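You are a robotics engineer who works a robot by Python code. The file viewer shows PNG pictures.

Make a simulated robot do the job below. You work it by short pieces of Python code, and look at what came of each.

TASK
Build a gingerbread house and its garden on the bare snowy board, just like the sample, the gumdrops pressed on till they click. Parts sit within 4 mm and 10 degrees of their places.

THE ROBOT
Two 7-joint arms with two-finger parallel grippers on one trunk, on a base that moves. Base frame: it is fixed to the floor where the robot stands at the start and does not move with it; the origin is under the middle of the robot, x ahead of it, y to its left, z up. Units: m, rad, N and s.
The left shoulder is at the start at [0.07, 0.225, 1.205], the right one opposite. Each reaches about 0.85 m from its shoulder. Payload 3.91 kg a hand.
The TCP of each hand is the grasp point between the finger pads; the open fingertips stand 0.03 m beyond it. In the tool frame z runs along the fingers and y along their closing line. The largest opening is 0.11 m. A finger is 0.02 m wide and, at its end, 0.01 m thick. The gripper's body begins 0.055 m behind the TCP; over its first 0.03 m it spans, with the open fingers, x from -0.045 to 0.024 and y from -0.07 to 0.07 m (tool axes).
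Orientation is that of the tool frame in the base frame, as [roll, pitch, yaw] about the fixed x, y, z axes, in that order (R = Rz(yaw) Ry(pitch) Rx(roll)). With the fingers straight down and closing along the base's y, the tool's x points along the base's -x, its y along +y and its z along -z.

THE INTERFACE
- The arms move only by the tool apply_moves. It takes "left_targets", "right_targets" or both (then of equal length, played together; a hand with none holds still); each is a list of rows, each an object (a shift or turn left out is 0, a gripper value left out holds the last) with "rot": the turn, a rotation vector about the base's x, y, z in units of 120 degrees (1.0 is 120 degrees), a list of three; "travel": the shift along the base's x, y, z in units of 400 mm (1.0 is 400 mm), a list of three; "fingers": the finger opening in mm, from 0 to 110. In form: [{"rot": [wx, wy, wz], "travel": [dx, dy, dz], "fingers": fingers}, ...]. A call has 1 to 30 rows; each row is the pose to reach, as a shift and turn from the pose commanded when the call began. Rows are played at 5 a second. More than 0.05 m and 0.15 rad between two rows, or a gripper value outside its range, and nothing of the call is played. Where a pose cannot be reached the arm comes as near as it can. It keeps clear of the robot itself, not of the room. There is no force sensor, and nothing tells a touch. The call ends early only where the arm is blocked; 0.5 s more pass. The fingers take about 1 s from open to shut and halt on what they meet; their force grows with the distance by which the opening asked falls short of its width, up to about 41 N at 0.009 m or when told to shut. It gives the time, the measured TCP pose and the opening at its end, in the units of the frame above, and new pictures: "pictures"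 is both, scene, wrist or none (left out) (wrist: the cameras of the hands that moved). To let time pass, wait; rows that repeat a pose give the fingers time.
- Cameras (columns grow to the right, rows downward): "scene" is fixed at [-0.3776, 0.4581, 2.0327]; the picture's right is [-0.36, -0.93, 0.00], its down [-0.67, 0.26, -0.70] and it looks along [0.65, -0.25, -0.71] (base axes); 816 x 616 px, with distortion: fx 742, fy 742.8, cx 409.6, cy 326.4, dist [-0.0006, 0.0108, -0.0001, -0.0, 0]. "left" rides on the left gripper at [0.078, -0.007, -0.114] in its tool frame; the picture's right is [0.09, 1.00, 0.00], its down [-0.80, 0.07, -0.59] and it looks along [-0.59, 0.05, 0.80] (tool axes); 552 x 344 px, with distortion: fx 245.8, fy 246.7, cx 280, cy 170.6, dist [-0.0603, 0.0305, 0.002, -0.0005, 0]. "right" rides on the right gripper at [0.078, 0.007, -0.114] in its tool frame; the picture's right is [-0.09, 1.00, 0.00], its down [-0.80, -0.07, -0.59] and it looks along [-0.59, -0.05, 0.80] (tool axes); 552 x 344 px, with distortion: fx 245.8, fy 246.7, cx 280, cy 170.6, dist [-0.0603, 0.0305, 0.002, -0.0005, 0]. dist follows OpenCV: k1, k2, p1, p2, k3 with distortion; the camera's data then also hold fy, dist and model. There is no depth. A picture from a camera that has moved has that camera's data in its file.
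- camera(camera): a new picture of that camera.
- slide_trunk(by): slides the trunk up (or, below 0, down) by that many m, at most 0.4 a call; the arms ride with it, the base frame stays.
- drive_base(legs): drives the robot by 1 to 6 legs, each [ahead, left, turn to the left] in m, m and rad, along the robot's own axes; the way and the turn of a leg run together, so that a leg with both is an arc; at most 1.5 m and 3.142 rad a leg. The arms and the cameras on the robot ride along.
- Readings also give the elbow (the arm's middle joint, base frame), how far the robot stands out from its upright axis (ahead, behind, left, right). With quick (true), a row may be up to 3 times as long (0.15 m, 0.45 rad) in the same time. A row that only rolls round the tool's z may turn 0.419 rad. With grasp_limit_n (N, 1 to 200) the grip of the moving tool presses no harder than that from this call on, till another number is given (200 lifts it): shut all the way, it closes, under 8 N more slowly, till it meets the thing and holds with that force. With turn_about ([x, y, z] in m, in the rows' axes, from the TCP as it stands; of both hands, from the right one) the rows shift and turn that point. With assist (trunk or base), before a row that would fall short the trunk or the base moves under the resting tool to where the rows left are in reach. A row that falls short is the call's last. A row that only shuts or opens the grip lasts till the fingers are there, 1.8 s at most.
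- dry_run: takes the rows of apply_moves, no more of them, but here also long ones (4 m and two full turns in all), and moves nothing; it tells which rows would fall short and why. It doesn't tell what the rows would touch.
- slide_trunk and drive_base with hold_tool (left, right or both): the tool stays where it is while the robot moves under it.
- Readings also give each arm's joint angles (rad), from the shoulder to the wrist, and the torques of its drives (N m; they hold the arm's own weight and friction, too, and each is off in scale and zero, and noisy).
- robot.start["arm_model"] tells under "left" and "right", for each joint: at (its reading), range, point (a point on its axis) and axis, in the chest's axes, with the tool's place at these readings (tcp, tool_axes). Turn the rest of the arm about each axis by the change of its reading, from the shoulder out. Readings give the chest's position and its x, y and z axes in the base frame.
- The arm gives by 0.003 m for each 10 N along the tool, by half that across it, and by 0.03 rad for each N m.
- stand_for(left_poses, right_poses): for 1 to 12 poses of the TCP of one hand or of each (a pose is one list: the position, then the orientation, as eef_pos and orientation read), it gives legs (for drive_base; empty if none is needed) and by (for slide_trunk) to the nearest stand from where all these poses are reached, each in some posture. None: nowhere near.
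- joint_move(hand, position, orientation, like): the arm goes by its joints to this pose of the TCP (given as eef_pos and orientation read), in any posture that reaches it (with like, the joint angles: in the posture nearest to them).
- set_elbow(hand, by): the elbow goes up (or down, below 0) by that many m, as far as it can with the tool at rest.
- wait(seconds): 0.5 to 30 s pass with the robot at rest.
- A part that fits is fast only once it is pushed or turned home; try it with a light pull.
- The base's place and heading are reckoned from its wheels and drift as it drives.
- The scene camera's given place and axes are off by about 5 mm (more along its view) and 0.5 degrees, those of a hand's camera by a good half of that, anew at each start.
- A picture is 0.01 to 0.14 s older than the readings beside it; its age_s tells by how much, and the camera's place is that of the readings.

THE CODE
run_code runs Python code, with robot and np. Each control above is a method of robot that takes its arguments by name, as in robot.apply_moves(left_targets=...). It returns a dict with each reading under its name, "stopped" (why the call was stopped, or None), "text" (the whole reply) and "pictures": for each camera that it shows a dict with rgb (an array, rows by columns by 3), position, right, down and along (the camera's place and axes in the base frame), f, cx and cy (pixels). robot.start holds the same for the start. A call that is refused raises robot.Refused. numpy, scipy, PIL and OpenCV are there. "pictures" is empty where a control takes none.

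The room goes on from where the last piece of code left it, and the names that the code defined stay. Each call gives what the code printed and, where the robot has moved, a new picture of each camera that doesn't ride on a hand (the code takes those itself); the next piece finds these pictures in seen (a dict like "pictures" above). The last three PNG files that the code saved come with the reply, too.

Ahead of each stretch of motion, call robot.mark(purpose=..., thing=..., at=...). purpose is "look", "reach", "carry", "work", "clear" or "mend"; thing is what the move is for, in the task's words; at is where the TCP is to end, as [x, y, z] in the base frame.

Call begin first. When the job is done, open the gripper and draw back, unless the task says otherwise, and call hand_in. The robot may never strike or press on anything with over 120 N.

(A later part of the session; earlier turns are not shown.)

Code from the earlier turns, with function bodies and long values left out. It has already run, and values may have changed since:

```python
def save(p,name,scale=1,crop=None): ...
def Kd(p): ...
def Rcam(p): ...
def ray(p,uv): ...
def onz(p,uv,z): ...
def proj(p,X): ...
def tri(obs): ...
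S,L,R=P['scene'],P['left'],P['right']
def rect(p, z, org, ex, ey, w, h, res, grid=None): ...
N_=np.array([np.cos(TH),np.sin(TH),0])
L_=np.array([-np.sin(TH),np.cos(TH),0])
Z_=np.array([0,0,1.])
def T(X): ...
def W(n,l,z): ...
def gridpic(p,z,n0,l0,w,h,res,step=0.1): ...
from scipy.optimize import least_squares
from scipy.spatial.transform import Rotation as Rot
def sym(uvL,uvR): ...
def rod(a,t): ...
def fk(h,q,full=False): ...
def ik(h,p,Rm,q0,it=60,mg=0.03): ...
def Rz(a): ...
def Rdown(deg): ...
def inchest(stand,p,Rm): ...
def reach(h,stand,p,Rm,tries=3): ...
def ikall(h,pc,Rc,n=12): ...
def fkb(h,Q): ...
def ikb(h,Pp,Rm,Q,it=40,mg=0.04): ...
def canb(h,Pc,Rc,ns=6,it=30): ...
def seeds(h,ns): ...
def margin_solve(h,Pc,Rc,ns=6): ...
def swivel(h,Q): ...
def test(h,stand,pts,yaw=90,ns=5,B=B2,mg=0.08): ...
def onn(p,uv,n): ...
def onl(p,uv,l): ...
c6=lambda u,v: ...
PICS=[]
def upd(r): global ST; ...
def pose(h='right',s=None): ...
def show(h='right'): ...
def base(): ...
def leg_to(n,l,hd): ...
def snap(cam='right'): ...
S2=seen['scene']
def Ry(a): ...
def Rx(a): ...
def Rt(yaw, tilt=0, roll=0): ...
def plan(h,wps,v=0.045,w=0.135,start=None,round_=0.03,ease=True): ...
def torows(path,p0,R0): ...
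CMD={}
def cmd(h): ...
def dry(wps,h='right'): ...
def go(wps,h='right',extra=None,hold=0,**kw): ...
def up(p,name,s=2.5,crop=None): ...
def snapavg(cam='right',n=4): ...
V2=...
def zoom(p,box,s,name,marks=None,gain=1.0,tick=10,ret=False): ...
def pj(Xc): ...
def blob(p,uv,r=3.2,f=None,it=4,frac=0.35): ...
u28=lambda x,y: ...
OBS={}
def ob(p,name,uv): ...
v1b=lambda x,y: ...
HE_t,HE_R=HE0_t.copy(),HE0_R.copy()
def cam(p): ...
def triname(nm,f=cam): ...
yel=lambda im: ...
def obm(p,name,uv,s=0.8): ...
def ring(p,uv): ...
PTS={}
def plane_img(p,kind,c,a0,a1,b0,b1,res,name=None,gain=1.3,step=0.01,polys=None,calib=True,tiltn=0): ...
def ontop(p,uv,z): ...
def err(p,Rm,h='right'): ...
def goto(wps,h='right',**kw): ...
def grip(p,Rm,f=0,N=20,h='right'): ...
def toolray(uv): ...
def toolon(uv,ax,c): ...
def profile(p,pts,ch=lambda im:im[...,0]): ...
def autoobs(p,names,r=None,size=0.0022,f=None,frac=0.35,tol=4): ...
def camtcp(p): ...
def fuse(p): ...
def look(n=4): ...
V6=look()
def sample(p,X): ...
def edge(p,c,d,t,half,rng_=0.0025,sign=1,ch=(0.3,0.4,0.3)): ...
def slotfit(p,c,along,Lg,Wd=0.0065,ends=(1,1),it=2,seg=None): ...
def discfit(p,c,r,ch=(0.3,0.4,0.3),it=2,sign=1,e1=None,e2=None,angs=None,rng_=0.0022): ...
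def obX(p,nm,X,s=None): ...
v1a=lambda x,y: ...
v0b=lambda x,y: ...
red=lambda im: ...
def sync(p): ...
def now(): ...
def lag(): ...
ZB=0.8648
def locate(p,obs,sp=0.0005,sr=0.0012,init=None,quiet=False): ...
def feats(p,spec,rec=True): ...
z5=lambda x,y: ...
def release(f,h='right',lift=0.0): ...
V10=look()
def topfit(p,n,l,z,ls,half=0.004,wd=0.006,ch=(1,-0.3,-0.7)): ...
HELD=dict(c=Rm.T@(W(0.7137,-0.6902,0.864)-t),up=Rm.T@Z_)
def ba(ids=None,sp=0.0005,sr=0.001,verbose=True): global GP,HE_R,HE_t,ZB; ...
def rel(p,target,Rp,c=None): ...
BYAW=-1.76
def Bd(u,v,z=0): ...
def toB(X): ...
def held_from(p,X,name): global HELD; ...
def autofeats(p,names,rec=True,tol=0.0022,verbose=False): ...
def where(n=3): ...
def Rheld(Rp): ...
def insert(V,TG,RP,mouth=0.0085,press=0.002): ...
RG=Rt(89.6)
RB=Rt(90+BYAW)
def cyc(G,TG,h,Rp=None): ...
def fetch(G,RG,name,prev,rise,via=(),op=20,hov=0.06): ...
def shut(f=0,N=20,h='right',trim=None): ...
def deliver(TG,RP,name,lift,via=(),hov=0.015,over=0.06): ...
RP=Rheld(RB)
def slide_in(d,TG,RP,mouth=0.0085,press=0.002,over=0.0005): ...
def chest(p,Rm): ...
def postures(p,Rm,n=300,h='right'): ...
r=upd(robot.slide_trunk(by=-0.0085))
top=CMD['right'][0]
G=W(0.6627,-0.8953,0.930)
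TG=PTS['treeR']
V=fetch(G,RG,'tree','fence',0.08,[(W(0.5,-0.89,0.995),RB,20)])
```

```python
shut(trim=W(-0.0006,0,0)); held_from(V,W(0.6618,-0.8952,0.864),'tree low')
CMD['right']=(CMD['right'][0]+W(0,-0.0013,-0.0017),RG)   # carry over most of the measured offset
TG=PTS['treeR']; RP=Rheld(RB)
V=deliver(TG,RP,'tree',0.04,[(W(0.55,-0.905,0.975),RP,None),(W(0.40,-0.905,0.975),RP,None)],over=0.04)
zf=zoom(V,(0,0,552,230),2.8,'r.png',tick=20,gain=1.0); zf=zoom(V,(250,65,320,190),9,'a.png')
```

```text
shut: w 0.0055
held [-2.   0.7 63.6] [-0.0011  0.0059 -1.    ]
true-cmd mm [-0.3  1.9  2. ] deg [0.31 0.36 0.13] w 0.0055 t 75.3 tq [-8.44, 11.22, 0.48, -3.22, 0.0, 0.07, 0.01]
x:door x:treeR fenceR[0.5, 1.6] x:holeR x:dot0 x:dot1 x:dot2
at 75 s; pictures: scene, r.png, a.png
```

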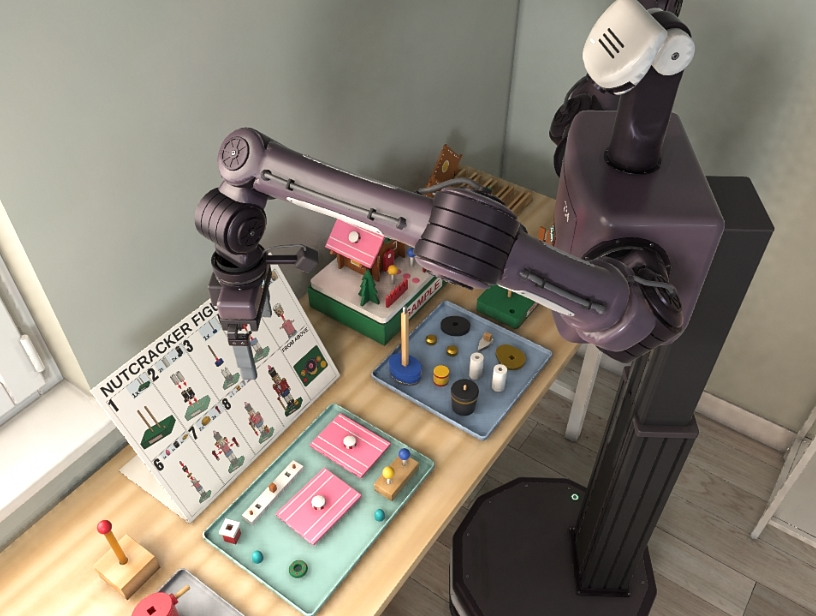

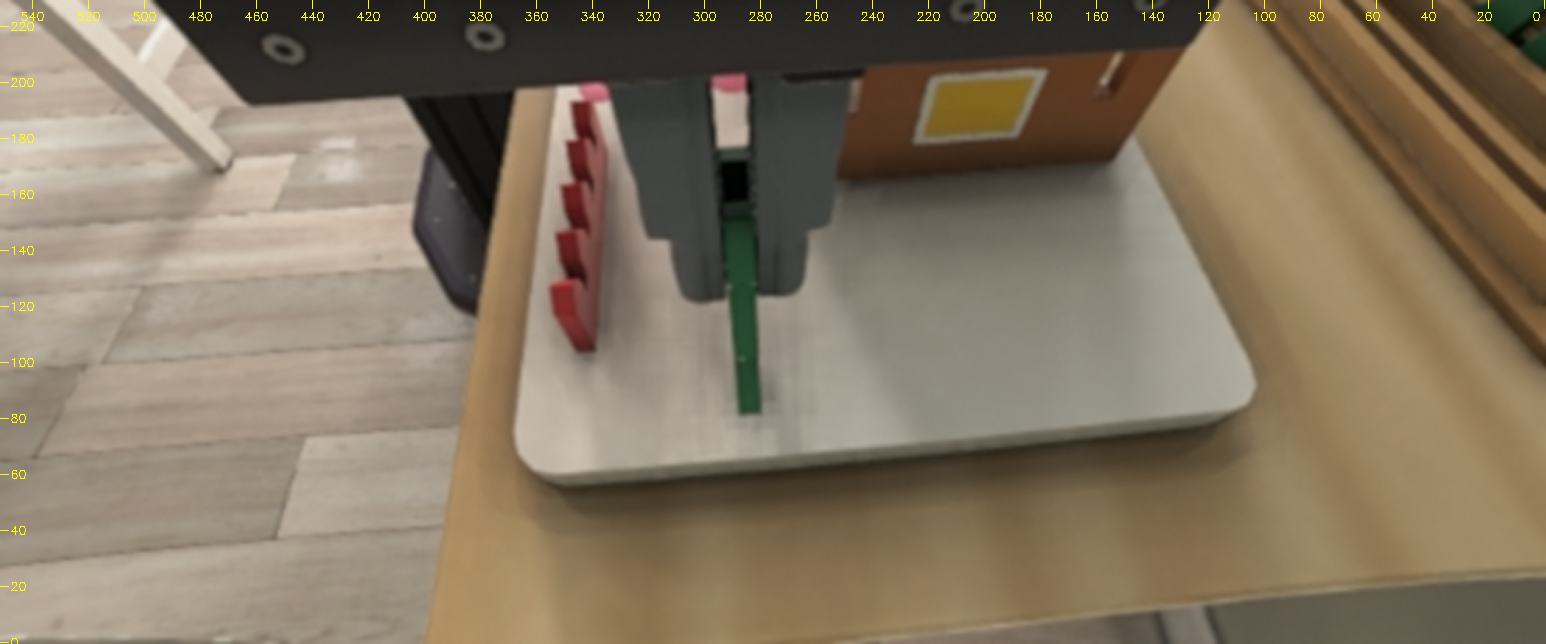

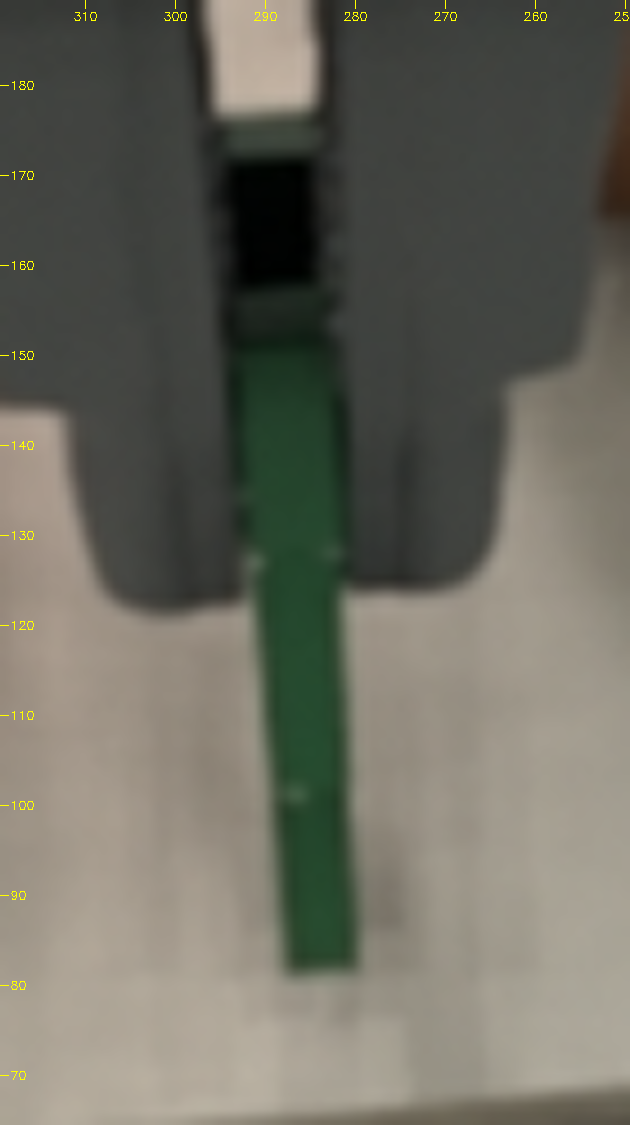

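```python
OBS.pop((V['id'],'fenceR')); V.pop('fit'); VT=V
FREE=['treeL','treeR','fenceL','holeL','holeR','dot0','dot1','dot2']
def axesB(): Rb=Rz(np.radians(BYAW)); return Rb@N_,Rb@L_
U_,V_=axesB()
def rectfit(p,c,e1,e2,h1,h2,ch=(0,0,1),sign=1,it=2,rng_=0.0018):
    c=np.array(c,float)
    for k in range(it):
        a=[edge(p,c+s*e1*h1,s*e1,e2,h2*0.6,rng_,sign,ch) for s in (1,-1)]; b=[edge(p,c+s*e2*h2,s*e2,e1,h1*0.6,rng_,sign,ch) for s in (1,-1)]
        c=c+e1*(a[0]-a[1])/2+e2*(b[0]-b[1])/2
    return c,np.round([1000*(2*h1+a[0]+a[1]),1000*(2*h2+b[0]+b[1])],2)
for p in PICS[13:]:
    if 'fit' not in p: continue
    out=[]
    for nm,(u,v,d,t) in dict(right1=(-0.04,-0.14,-V_,U_),right2=(-0.11,-0.14,-V_,U_),right3=(0.03,-0.14,-V_,U_),front1=(-0.14,-0.118,-U_,V_),back1=(0.07,-0.11,U_,V_),back2=(0.07,-0.0,U_,V_)).items():
        c=Bd(u,v); uv=proj(cam(p),c)[0]
        if 12<uv[0]<540 and 8<uv[1]<195 and (c-cam(p)['position'])@cam(p)['along']>0.05: out.append('%s %.2f'%(nm,1000*edge(p,c,d,t,0.006,0.003,-1,(0,0,1))))
    c=Bd(0,-0.0532,0.034); uv=proj(cam(p),c)[0]
    if 12<uv[0]<540 and 8<uv[1]<200 and toB(cam(p)['position'])[1]<-0.1 and p['id']>24:
        X,i=rectfit(p,c,U_,Z_,0.014,0.013); out.append(('win',np.round(toB(X)*1000,2).tolist(),i.tolist()))
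    print(p['id'],np.round(toB(cam(p)['position'])*1000),*out)
```

```text
13 [-23. -71. 267.] back1 0.34 back2 0.30
14 [-78.  55. 207.] right1 0.53 right3 0.62 back1 0.33 back2 0.30
15 [-80.  51. 197.] right1 0.29 right3 0.41 back1 0.16 back2 0.26
16 [-79.  53. 188.] right1 0.12 right3 0.21 back1 0.07 back2 0.13
17 [288.  32. 227.]
18 [285.  31. 196.]
19 [ 77. -52. 213.] right1 0.45 right2 0.39 right3 0.35 back2 0.21
20 [ 78. -52. 205.] right1 0.52 right2 0.67 right3 0.45 back2 0.38
21 [ 78. -52. 197.] right1 0.33 right3 0.28 back2 0.26
23 [-51. -77. 187.] back2 0.28
24 [-50. -76. 177.] back2 0.17
25 [-51. -76. 172.] back2 0.44
27 [-123. -145.  166.] right1 0.15 right3 0.16 front1 0.28 ('win', [0.19, -53.2, 34.67], [28.81, 24.63])
28 [-123. -148.  161.] right1 0.15 right2 0.37 right3 0.15 front1 -0.01 ('win', [-0.11, -53.2, 34.45], [28.47, 24.69])
29 [-123. -147.  158.] right1 0.12 right2 0.20 right3 0.24 front1 -0.02 ('win', [0.13, -53.2, 34.15], [28.55, 24.73])
30 [-123. -147.  152.] right1 0.23 right2 0.28 front1 0.29 ('win', [0.07, -53.2, 34.49], [28.58, 24.71])
at 75 s; pictures: none, as the robot has not moved
```

```python
LINES={}
for i,u in enumerate((-0.115,-0.08,-0.04,0.0,0.045)):
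    LINES['R%d'%i]=(u,-0.14025,(0,-1)); LINES['L%d'%i]=(u,0.14025,(0,1))
for i,v in enumerate((-0.118,-0.06,0.0,0.06,0.118)):
    LINES['F%d'%i]=(-0.1402,v,(-1,0)); LINES['K%d'%i]=(0.07025,v,(1,0))
def autolines(p,tol=0.0022):
    o=[];msg=[];q=cam(p);U_,V_=axesB()
    for nm,(u,v,dd) in LINES.items():
        c=Bd(u,v); d=dd[0]*U_+dd[1]*V_; t=np.cross(Z_,d)
        Xc=(c-q['position'])@Rcam(q)
        if Xc[2]<0.04 or abs(Xc[0]/Xc[2])>1.15: continue
        uv=proj(q,c)[0]
        if not(14<uv[0]<538 and 10<uv[1]<190): continue
        e=edge(p,c,d,t,0.005,0.003,-1,(0,0,1))
        ins=sample(p,c+(e-0.003)*d+np.linspace(-0.005,0.005,7)[:,None]*t); out=sample(p,c+(e+0.0025)*d+np.linspace(-0.005,0.005,7)[:,None]*t)
        mi,mo=ins.mean(0),out.mean(0)
        ok=abs(e)<tol and mi[2]>0.72*mi[0] and mi[2]>70 and mo[2]<0.8*mi[2] and mo[0]>mo[2]*1.1 and mo[1]>0.68*mo[0] and mo[1]<mo[0] and ins[:,2].std()<5 and out[:,2].std()<6
        if ok: o.append((c,proj(q,c+e*d)[0],0.35,t)); msg.append('%s %.1f'%(nm,e*1000))
    print(' '.join(msg),end=' '); return o
def autowins(p):
    o=[];q=cam(p);U_,V_=axesB(); cb=toB(q['position'])
    for nm,v,sg in WINS:
        c=Bd(0,v,0.0344)
        if (cb[1]-v)*sg<0.04: continue
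        if ((c-q['position'])@q['along'])<0.04: continue
        uv=proj(q,np.array([c+a*0.017*U_+b*0.015*Z_ for a in (1,-1) for b in (1,-1)]))
        if uv[:,1].max()>209 or uv[:,1].min()<2 or uv[:,0].min()<2 or uv[:,0].max()>549: continue
        X,i=rectfit(p,c,U_,Z_,0.0143,0.0123); m=sample(p,X[None])[0]
        if abs(i[0]-28.6)<0.7 and abs(i[1]-24.7)<0.9 and m[2]<0.5*m[1]: o.append((c,proj(q,X)[0],0.3)); print(nm,np.round(T(X-c)*1000,1),end=' ')
    return o
WINS=[('winRo',-0.0532,-1),('winLi',0.0468,-1),('winRi',-0.0468,1),('winLo',0.0532,1)]
def locate(p,obs,sp=0.0006,sr=0.0011,init=None,quiet=False):
    t0,R0=init or p['tcp']; X=np.array([o[0] for o in obs]);uv=np.array([o[1] for o in obs]);sg=np.array([o[2] for o in obs])
    isl=np.array([len(o)>3 for o in obs]); tg=np.array([o[3] if len(o)>3 else Z_ for o in obs])
    sp=np.broadcast_to(sp,3);sr=np.broadcast_to(sr,3)
    def f(x):
        Rm=Rot.from_rotvec(x[3:]).as_matrix()@R0; F=lambda X:pj(((X-t0-x[:3])@Rm-HE_t)@HE_R)
        a=F(X); e=a-uv; d=F(X+tg*0.002)-a; d/=np.linalg.norm(d,axis=1,keepdims=True)
        e=np.where(isl[:,None],e-d*(e*d).sum(1,keepdims=True),e)
        return np.r_[(e/sg[:,None]).ravel(),x[:3]/sp,x[3:]/sr]
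    s=least_squares(f,np.zeros(6),x_scale=0.001,loss='soft_l1',f_scale=1.5)
    p['fit']=(t0+s.x[:3],Rot.from_rotvec(s.x[3:]).as_matrix()@R0)
    res=np.linalg.norm(s.fun[:-6].reshape(-1,2)*sg[:,None],axis=1)
    print('locate: shift',np.round(T(s.x[:3])*1000,2),np.round(np.degrees(s.x[3:]),2),'res px',np.round(res,1).tolist())
    return p['fit']
def fixpose(p):
    o=autolines(p)+autowins(p)+autofeats(p,FREE,rec=False)
    if o: locate(p,o)
    else: p['fit']=p['tcp']; print('NO FEATURES')
    return p
def where(n=3): return fixpose(look(n))
fixpose(VT)
a=toolon(zf(321,972),2,0.0648); print(a*1000,[toolon(zf(*xy),2,0.0018)[0]*1000 for xy in [(268,113),(268,158),(277,290),(280,345)]])
rel(VT,TG,RP);
```

```text
R1 -0.8 R2 -0.8 R4 -0.8 F0 0.5 K0 0.4 F1 0.5 K1 0.5 winRo [-0.1  0.   1.1] x:treeR x:holeR x:dot0 x:dot1 x:dot2
locate: shift [ 0.06 -0.55 -0.74] [-0.   -0.01  0.01] res px [0.1, 0.1, 0.1, 0.2, 0.0, 0.2, 0.0, 0.3]
[24.8729 -0.1291 64.8   ] [np.float64(-11.773113818658656), np.float64(-8.121952154340208), np.float64(2.0319483866326067), np.float64(6.0132852108563535)]
part minus place mm [-0.66  1.69 16.26] deg [0.3  0.35 0.13]
at 75 s; pictures: none, as the robot has not moved
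```

```python
def sync(p,g=1.0):
    c,Rc=CMD['right']; t,Rm=p['fit']
    CMD['right']=(c+g*(t-c),Rot.from_rotvec(g*Rot.from_matrix(Rm@Rc.T).as_rotvec()).as_matrix()@Rc)
def insert(V,TG,RP,mouth=0.0085,press=0.002,g=0.65):
    PP=TG-RP@HELD['c']; rel(V,TG,RP); sync(V,g)
    go([(PP+[0,0,mouth+0.0035],RP,None,0.003),(PP+[0,0,mouth-0.003],RP,None,0.002)]); lag()
    V=where(); d=rel(V,TG,RP)
    if d[2]<mouth*1000-1.5:
        go([(PP+[0,0,-press]-W(d[0],d[1],0)*0.0003,RP,None,0.003)]); lag(); V=where(); d=rel(V,TG,RP)
    else: print('ON THE RIM')
    return V,d,PP
HELD['c']=np.array([-0.0026,-0.0001,0.0648])
V,d,PP=insert(VT,TG,RP,g=0.9); zf=zoom(V,(150,0,420,215),4,'r.png',tick=20); show()
```

```text
part minus place mm [-0.55  2.29 15.01] deg [0.3  0.35 0.13]
true-cmd mm [ 0.5  0.5 -0.5] deg [-0.04  0.13 -0.34] w 0.0055 t 77.1 tq [-7.94, 11.22, 0.43, -3.86, 0.27, -0.58, 0.02]
R2 0.2 R3 0.5 R4 0.8 F0 -0.1 K0 -0.4 F1 -0.7 K1 -0.2 x:treeR x:holeR
locate: shift [-0.11  0.31  0.46] [ 0.01 -0.    0.04] res px [0.3, 0.0, 0.4, 0.2, 0.1, 0.4, 0.1]
part minus place mm [0.23 0.77 5.43] deg [-0.03  0.12 -0.3 ]
true-cmd mm [1.  0.5 1.5] deg [ 0.12  0.02 -0.38] w 0.0056 t 78.0 tq [-8.08, 10.9, -0.01, -4.84, 0.06, -0.91, -0.04]
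R2 -0.1 R3 -0.2 R4 -0.1 F0 -0.7 K0 0.3 F1 -0.7 K1 0.4 x:treeR x:holeR
locate: shift [-0.56 -0.17  0.23] [-0.01  0.01 -0.  ] res px [0.0, 0.1, 0.0, 0.1, 0.0, 0.1, 0.0]
part minus place mm [ 0.34  0.27 -0.25] deg [ 0.12  0.02 -0.38]
right t=78.0 nlz [ 0.347  -0.8995  0.9302] rpy [-0.03 -0.17 87.86] w 0.0056 q [ 0.81  2.2  -2.53  1.73  0.05  0.26  0.09] trunk 1.3585
at 78 s; pictures: scene, r.png
```

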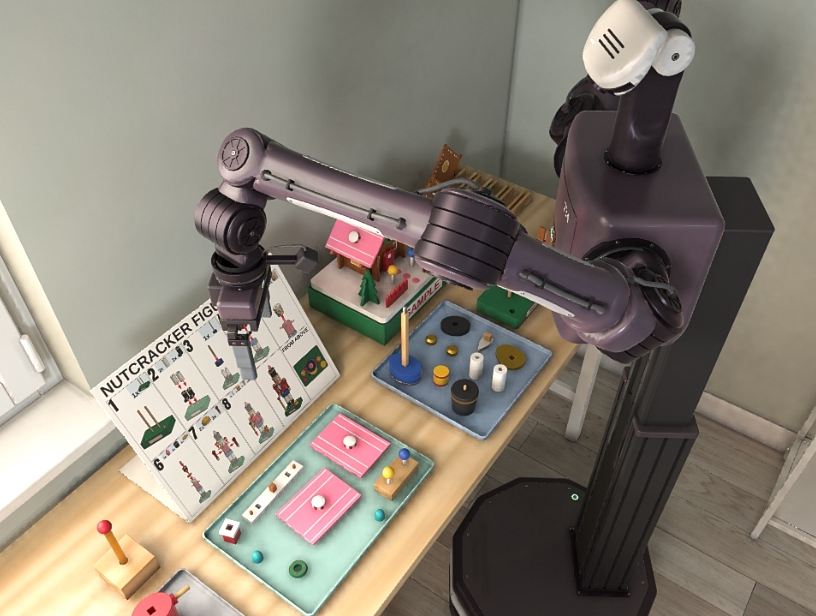

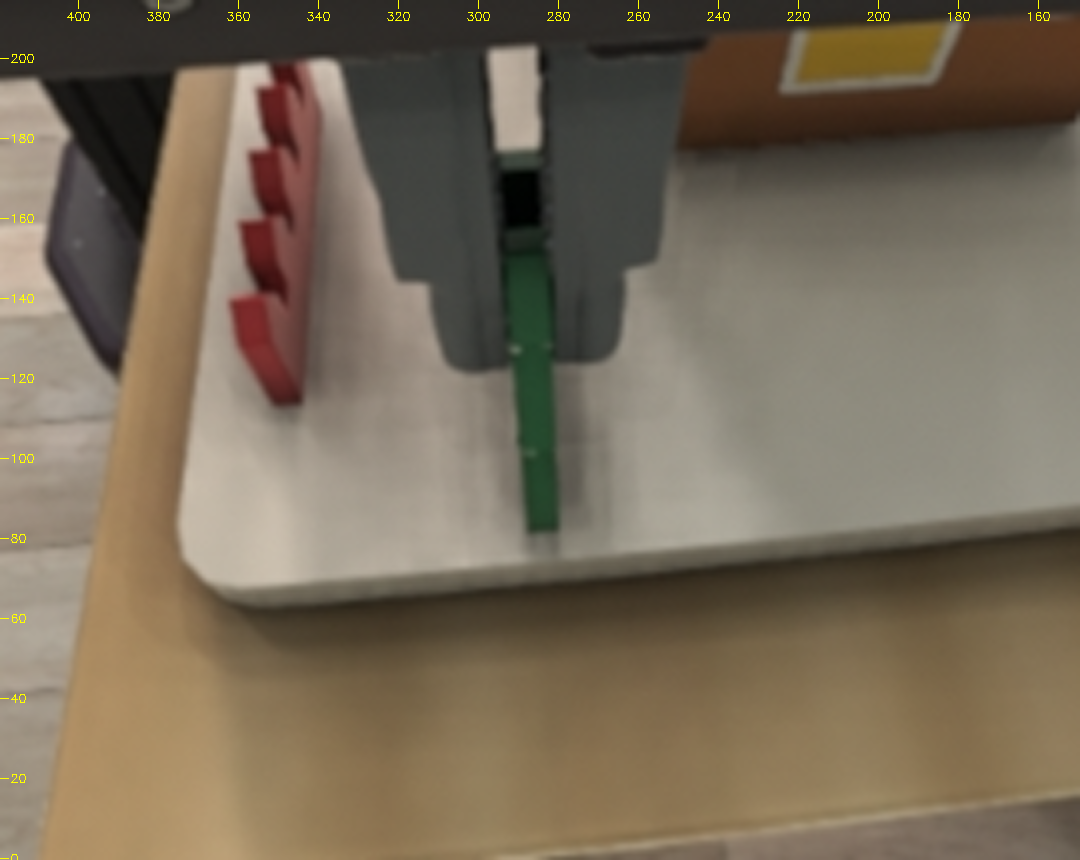

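```python
FREE.remove('treeR')
G=W(0.6625,-0.8115,0.9515)
V=fetch(G,RG,'tree top half','tree',0.055,[(W(0.5,-0.885,0.995),RB,20)],hov=0.05); show()
zf=zoom(V,(200,0,380,215),5,'r.png',tick=20,gain=1.3)
plane_img(V,'z',0.939,-0.77,-0.87,0.64,0.685,0.0001,'a.png');
```

```text
true-cmd mm [ 2.3 -2.   0.2] deg [-0.09  0.18 -0.35] w 0.0197 t 82.3 tq [2.94, 17.62, 4.62, -3.04, 0.06, -0.12, 0.07]
right t=82.3 nlz [ 0.6645 -0.8133  0.9512] rpy [ 0.15  0.11 89.29] w 0.0197 q [ 0.38  1.9  -1.37  1.54 -0.61  0.33  0.42] trunk 1.3562
at 82 s; pictures: scene, r.png, a.png
```

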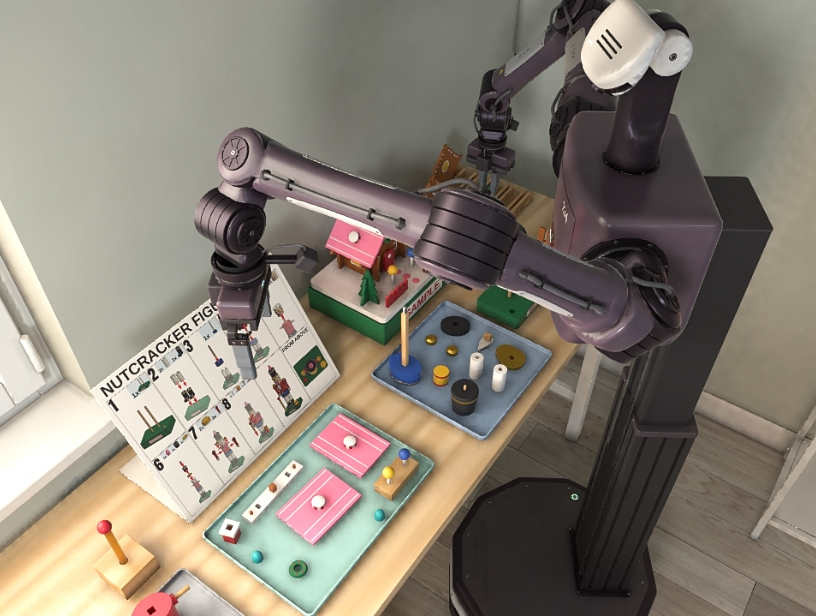

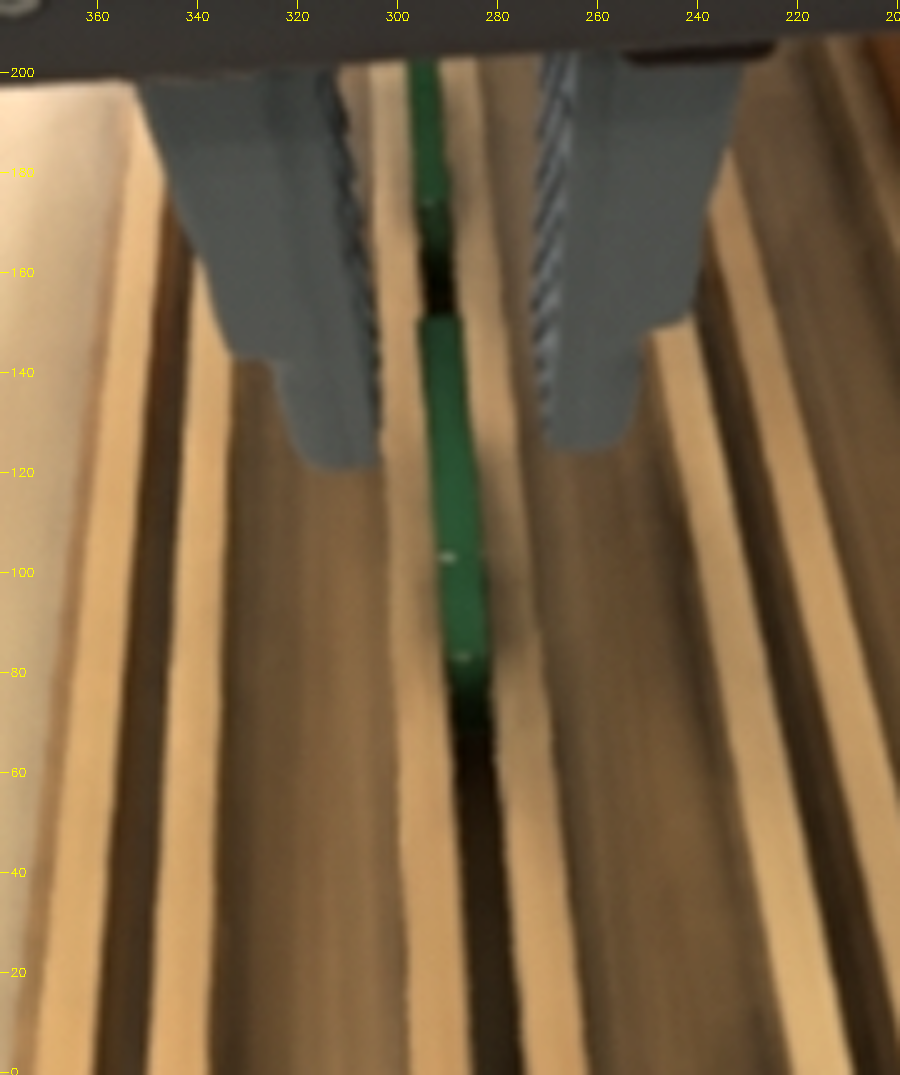

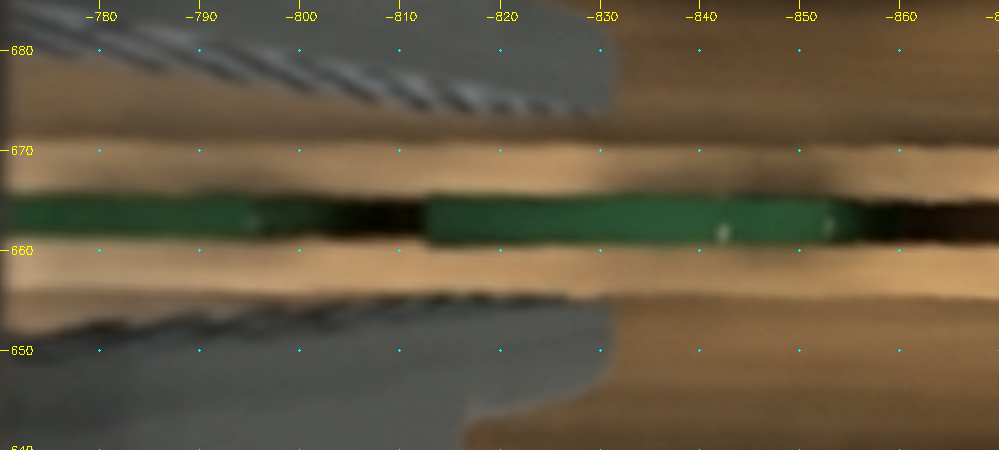

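```python
shut(trim=W(-0.0017,0.0012,0)); V=look(2); held_from(V,W(0.6627,-0.8115,0.8553),'tree top')
TG=PTS['treeR']; RP=Rheld(Rt(BYAW))
V=deliver(TG,RP,'tree top half',0.05,[(W(0.56,-0.86,1.045),Rt(60),None),(W(0.42,-0.895,1.05),Rt(10),None)],hov=0.069,over=0.088)
zf=zoom(V,(0,0,552,230),2.8,'r.png',tick=20,gain=1.0); zf=zoom(V,(235,45,335,160),9,'a.png'); show()
```

```text
shut: w 0.0056
held [-1.1  0.4 96.4] [ 0.0034 -0.0005 -1.    ]
true-cmd mm [0.2 0.2 0.2] deg [0.   0.16 0.2 ] w 0.0056 t 87.1 tq [-7.24, 12.46, 0.66, -4.02, -0.04, -0.01, -0.08]
L0 0.4 L1 0.5 R2 -0.3 F0 0.4 K2 -0.3 K4 -0.2 treeL[-0.6, 0.5] fenceL[-0.5, 0.4] holeL[-0.5, 0.4] holeR[-0.3, 0.3] dot0[-0.5, 0.4] dot1[-0.4, 0.3] dot2[-0.4, 0.3]
locate: shift [ 0.39 -0.23 -0.17] [-0.01 -0.01 -0.03] res px [0.0, 0.1, 0.0, 0.0, 0.0, 0.1, 0.1, 0.0, 0.0, 0.1, 0.0, 0.0, 0.0]
right t=87.1 nlz [ 0.347  -0.8961  1.0299] rpy [ 0.03  0.29 -1.52] w 0.0056 q [ 0.52  2.48 -2.26  1.92 -0.05  0.39  1.6 ] trunk 1.3556
at 87 s; pictures: scene, r.png, a.png
```

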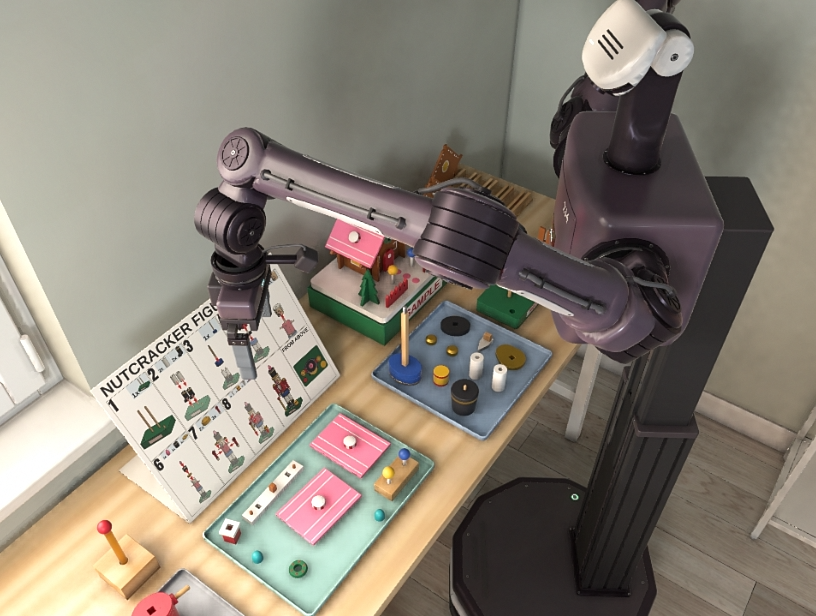

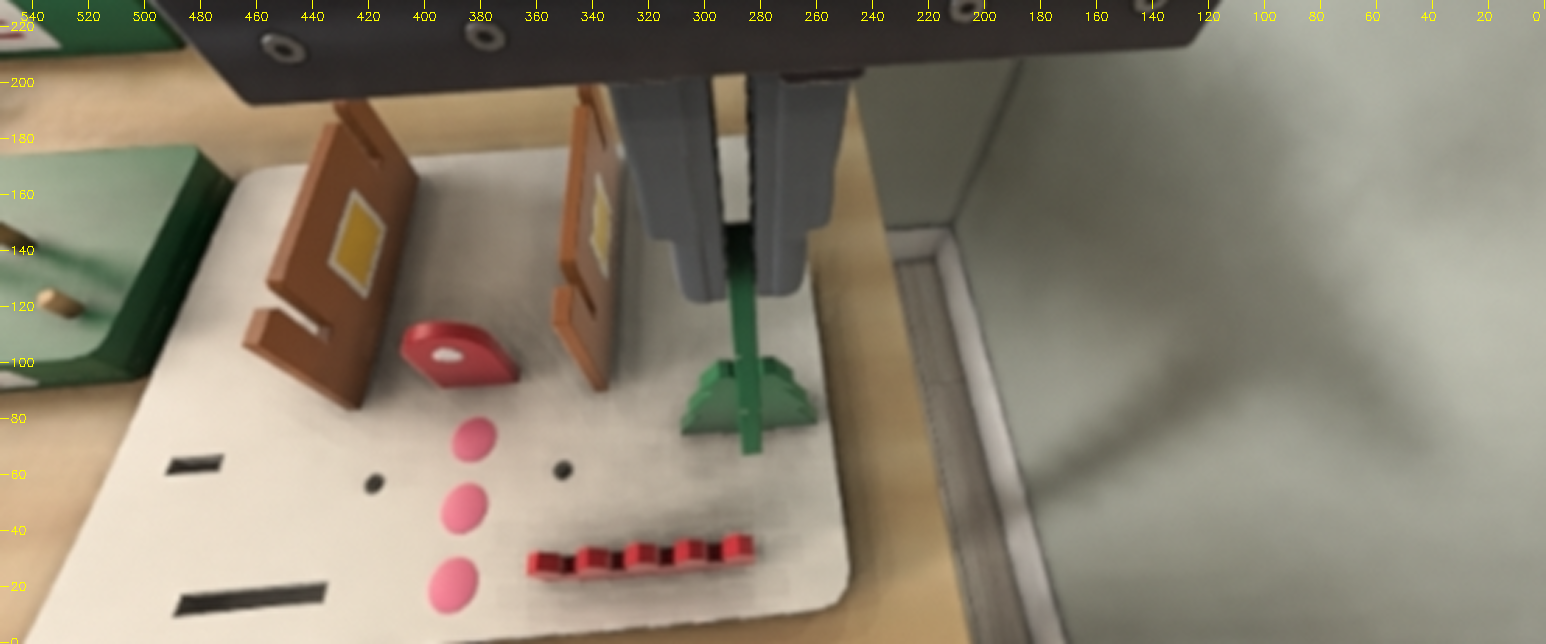

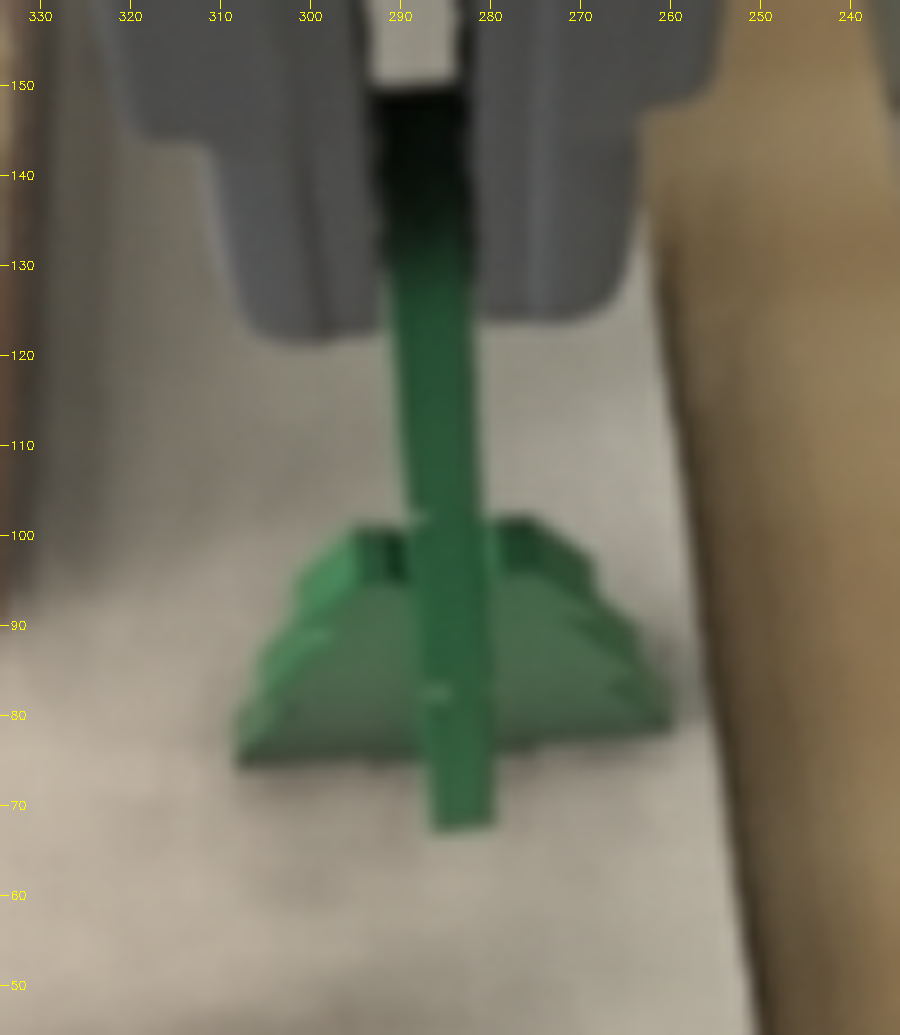

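```python
a=toolon(zf(464,829),2,HELD['c'][2]); print('base corner',a*1000,'apex',toolon(zf(414,88),2,0.0142)*1000)
for xy in [(355,528),(532,518),(357,583),(530,573)]: print('top',toB(onz(cam(V),zf(*xy),ZB+0.0635))*1000)
for xy in [(236,770),(676,732)]: print('foot',toB(onz(cam(V),zf(*xy),ZB))*1000)
rel(V,TG,RP)
plane_img(V,'n',0.3437,-0.855,-0.94,0.855,0.945,0.0001,'a.png',gain=1.4);
```

```text
base corner [26.9191 -0.2427 96.354 ] apex [-0.7546  0.0063 14.2   ]
top [-71.6628 -99.5127  63.6627]
top [ -72.0664 -117.2451   63.6627]
top [-77.2797 -99.4391  63.6627]
top [ -77.6579 -116.5259   63.6627]
foot [-77.287  -81.4452   0.1627]
foot [ -77.1061 -135.5178    0.1627]
part minus place mm [ 0.33 -0.02 69.03] deg [-0.01  0.15  0.17]
at 87 s; pictures: a.png
```

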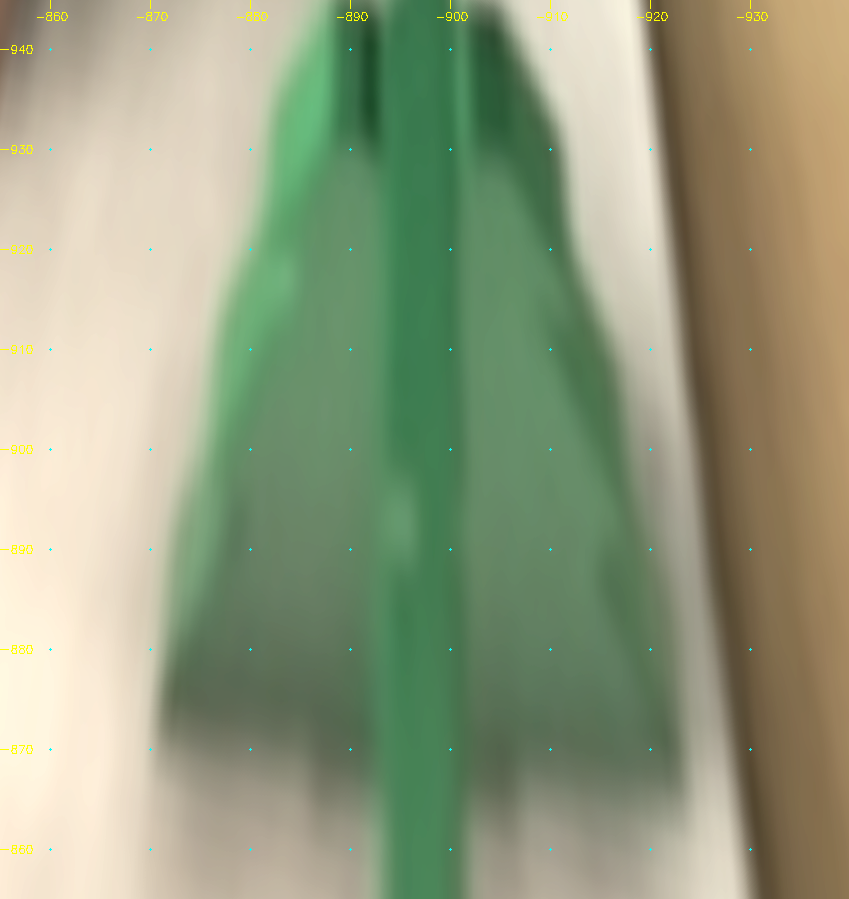

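```python
def slide_down(V,TG,RP,stages,g=0.65,press=0.0015,tol=2.2):
    PP=TG-RP@HELD['c']; rel(V,TG,RP); sync(V,g); o=np.zeros(3)
    for z,st in stages:
        pre=[(PP+o+[0,0,z+0.008],RP,None,0.01)] if CMD['right'][0][2]-PP[2]>z+0.016 else []
        go(pre+[(PP+o+[0,0,z],RP,None,st)]); lag(); V=where(2); d=rel(V,TG,RP)
        if d[2]-z*1000>tol: print('BLOCKED'); return V,d,PP
        o=o-W(d[0],d[1],0)*0.0004
    go([(PP+o+[0,0,0.006],RP,None,0.01),(PP+o+[0,0,-press],RP,None,0.003)]); lag(); V=where(); d=rel(V,TG,RP)
    return V,d,PP
HELD['c']=np.array([-0.0005,-0.0002,0.0964]); TG=Bd(-0.0746,-0.1082)
V,d,PP=slide_down(V,TG,RP,[(0.058,0.003),(0.026,0.003)]); zf=zoom(V,(200,20,400,215),5,'r.png',tick=20)
```

```text
part minus place mm [-0.69  0.2  69.19] deg [-0.01  0.15  0.17]
true-cmd mm [-0.9 -0.9  0.4] deg [-0.29 -0.   -0.31] w 0.0056 t 88.5 tq [-7.12, 12.41, 0.17, -3.68, -0.09, -0.17, 0.06]
L1 -0.3 R2 0.5 F0 0.5 K2 -0.2 K4 -0.5 winLi [-0.7  0.  -0.4] treeL[-0.5, -0.5] fenceL[-0.4, -0.4] holeL[-0.4, -0.5] holeR[-0.4, -0.6] dot0[-0.5, -0.6] dot1[-0.5, -0.5] dot2[-0.4, -0.6]
locate: shift [ 0.39  0.47 -0.03] [ 0.    0.   -0.03] res px [0.2, 0.1, 0.1, 0.1, 0.0, 0.5, 0.1, 0.1, 0.0, 0.1, 0.1, 0.0, 0.1]
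part minus place mm [-0.51 -0.88 58.39] deg [-0.28 -0.   -0.34]
true-cmd mm [ 1.   0.1 -0.3] deg [-0.32  0.08 -0.28] w 0.0056 t 90.1 tq [-7.63, 12.26, -0.62, -3.48, 0.04, -0.08, 0.0]
R2 0.2 F0 -0.6 winLi [ 0.2 -0.  -1. ] treeL[0.2, -1.1] fenceL[0.5, -0.9] holeL[0.3, -0.9] holeR[0.5, -0.7] dot0[0.2, -0.8] dot1[0.4, -0.8] dot2[0.5, -0.8]
locate: shift [-0.58  0.38  0.64] [ 0.01  0.02 -0.04] res px [0.1, 0.1, 0.6, 0.1, 0.1, 0.0, 0.1, 0.1, 0.1, 0.2]
part minus place mm [ 0.44  0.32 26.34] deg [-0.3   0.1  -0.31]
true-cmd mm [ 1.  -0.1  0.7] deg [-0.37  0.09 -0.33] w 0.0056 t 91.7 tq [-7.39, 10.66, -0.14, -2.78, -0.03, 0.08, 0.01]
F0 -0.5 winLi [ 0.2 -0.  -0.8] x:treeL x:fenceL holeL[0.5, -0.7] holeR[0.5, -0.7] dot0[0.4, -0.7] dot1[0.5, -0.6] dot2[0.6, -0.6]
locate: shift [-0.54  0.38  0.36] [ 0.01  0.02 -0.01] res px [0.1, 0.6, 0.1, 0.2, 0.1, 0.0, 0.1]
part minus place mm [ 0.36 -0.11 -0.44] deg [-0.35  0.1  -0.34]
at 92 s; pictures: scene, r.png
```

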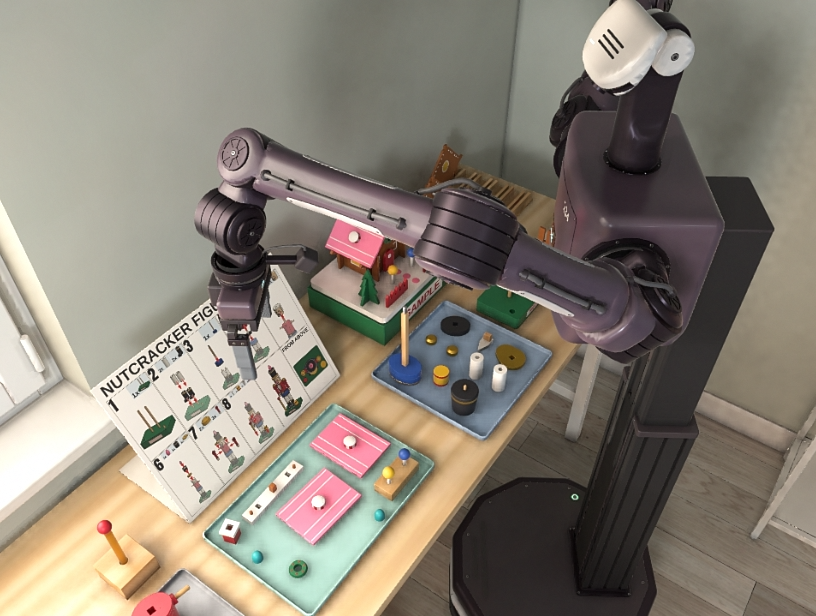

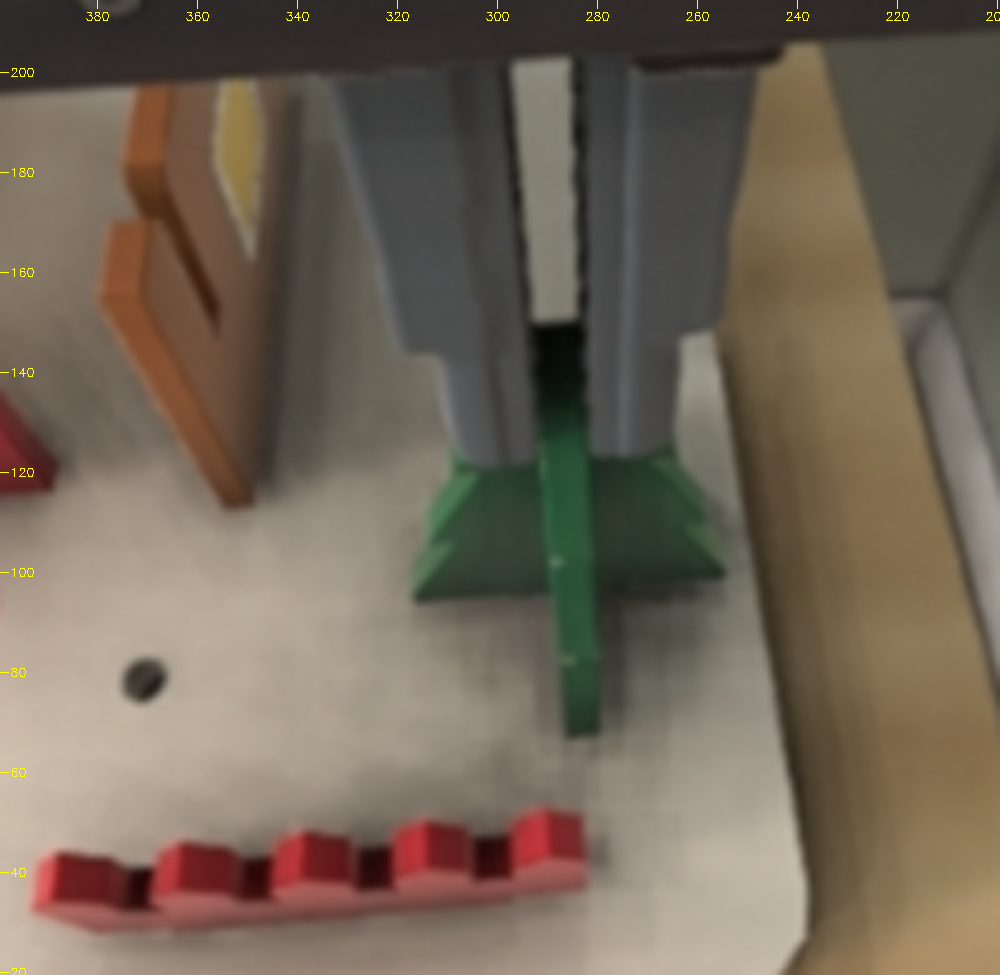

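```python
ph=[p for p in PICS if p['id']>30 and abs(p['tcp'][0][2]-1.03)<0.004][0]
z28=lambda x,y:(551.5-(x+0.5)/2.8,229.5-(y+0.5)/2.8)
print('floor corner',T(onz(cam(ph),z28(935,260),0)),T(onz(cam(ph),z28(895,264),0)))
print('corner line',T(tri([(cam(ph),z28(1022,62)),(cam(ph),z28(1022,62))])[0]) if 0 else '')
# vertical corner line: intersect bearings from two views
def bearing(p,uv): o,v=ray(p,uv); return T(o)[:2],T(v)[:2]/np.linalg.norm(v[:2])
bs=[bearing(cam(ph),z28(1022,62)),bearing(cam(V2),u28(1283,810)),bearing(cam(V2),u28(1540,432)),bearing(S,(520,0)),bearing(S,(507,175))]
A=sum(np.eye(2)-np.outer(v,v) for o,v in bs); b=sum((np.eye(2)-np.outer(v,v))@o for o,v in bs); print('room corner',np.linalg.solve(A,b))
print('table back edge',ontop(V2,u28(1090,556),0.85),ontop(V10,z28(1003,62),0.85))
print('housing',toolon(u28(128,287),0,0.024),toolon(u28(1297,245),0,0.024),toolon(u28(150,262),0,0.024),toolon(u28(1265,205),0,0.024),toolon(u28(2,105),0,0.03),toolon(u28(1417,2),0,0.03))
save(S2,'a.png',5,(170,110,330,390))
```

```text
floor corner [ 0.8443 -1.2883  0.    ] [ 0.845  -1.2116  0.    ]
corner line 
room corner [ 0.8967 -1.3344]
table back edge [ 0.8437 -0.9839  0.85  ] [ 0.857  -0.5375  0.85  ]
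housing [ 0.024   0.0528 -0.075 ] [ 0.024  -0.0562 -0.0727] [ 0.024   0.0492 -0.0773] [ 0.024  -0.05   -0.0773] [ 0.03    0.0445 -0.0923] [ 0.03   -0.0456 -0.0951]
at 92 s; pictures: a.png
```

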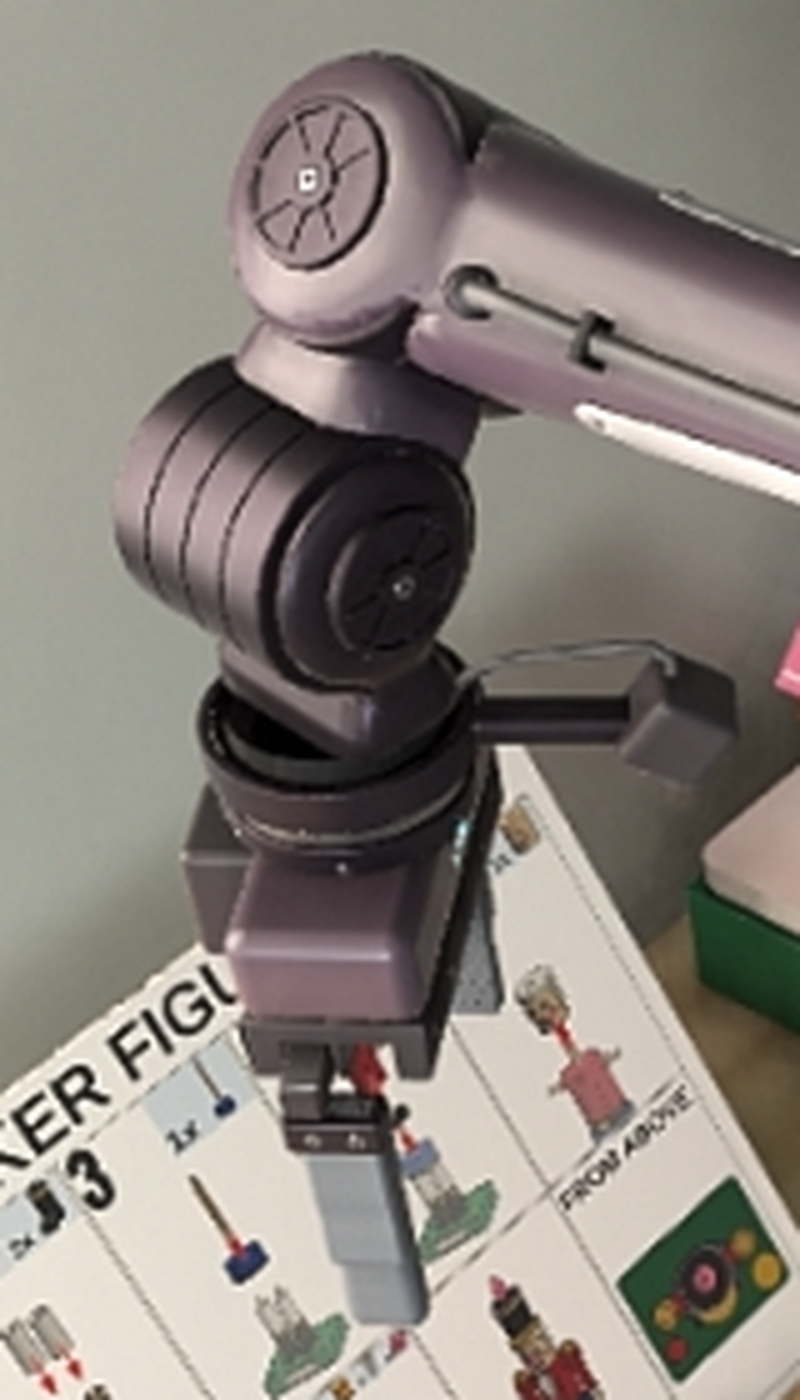

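```python
zc=zoom(ph,(175,105,255,215),9,'a.png',gain=1.3)
zd=zoom(V2,(0,30,130,200),6,'b.png',gain=1.3)
ze=zoom(V6,(0,130,110,230),9,'c.png',gain=1.5)
```

```text
at 92 s; pictures: a.png, b.png, c.png
```

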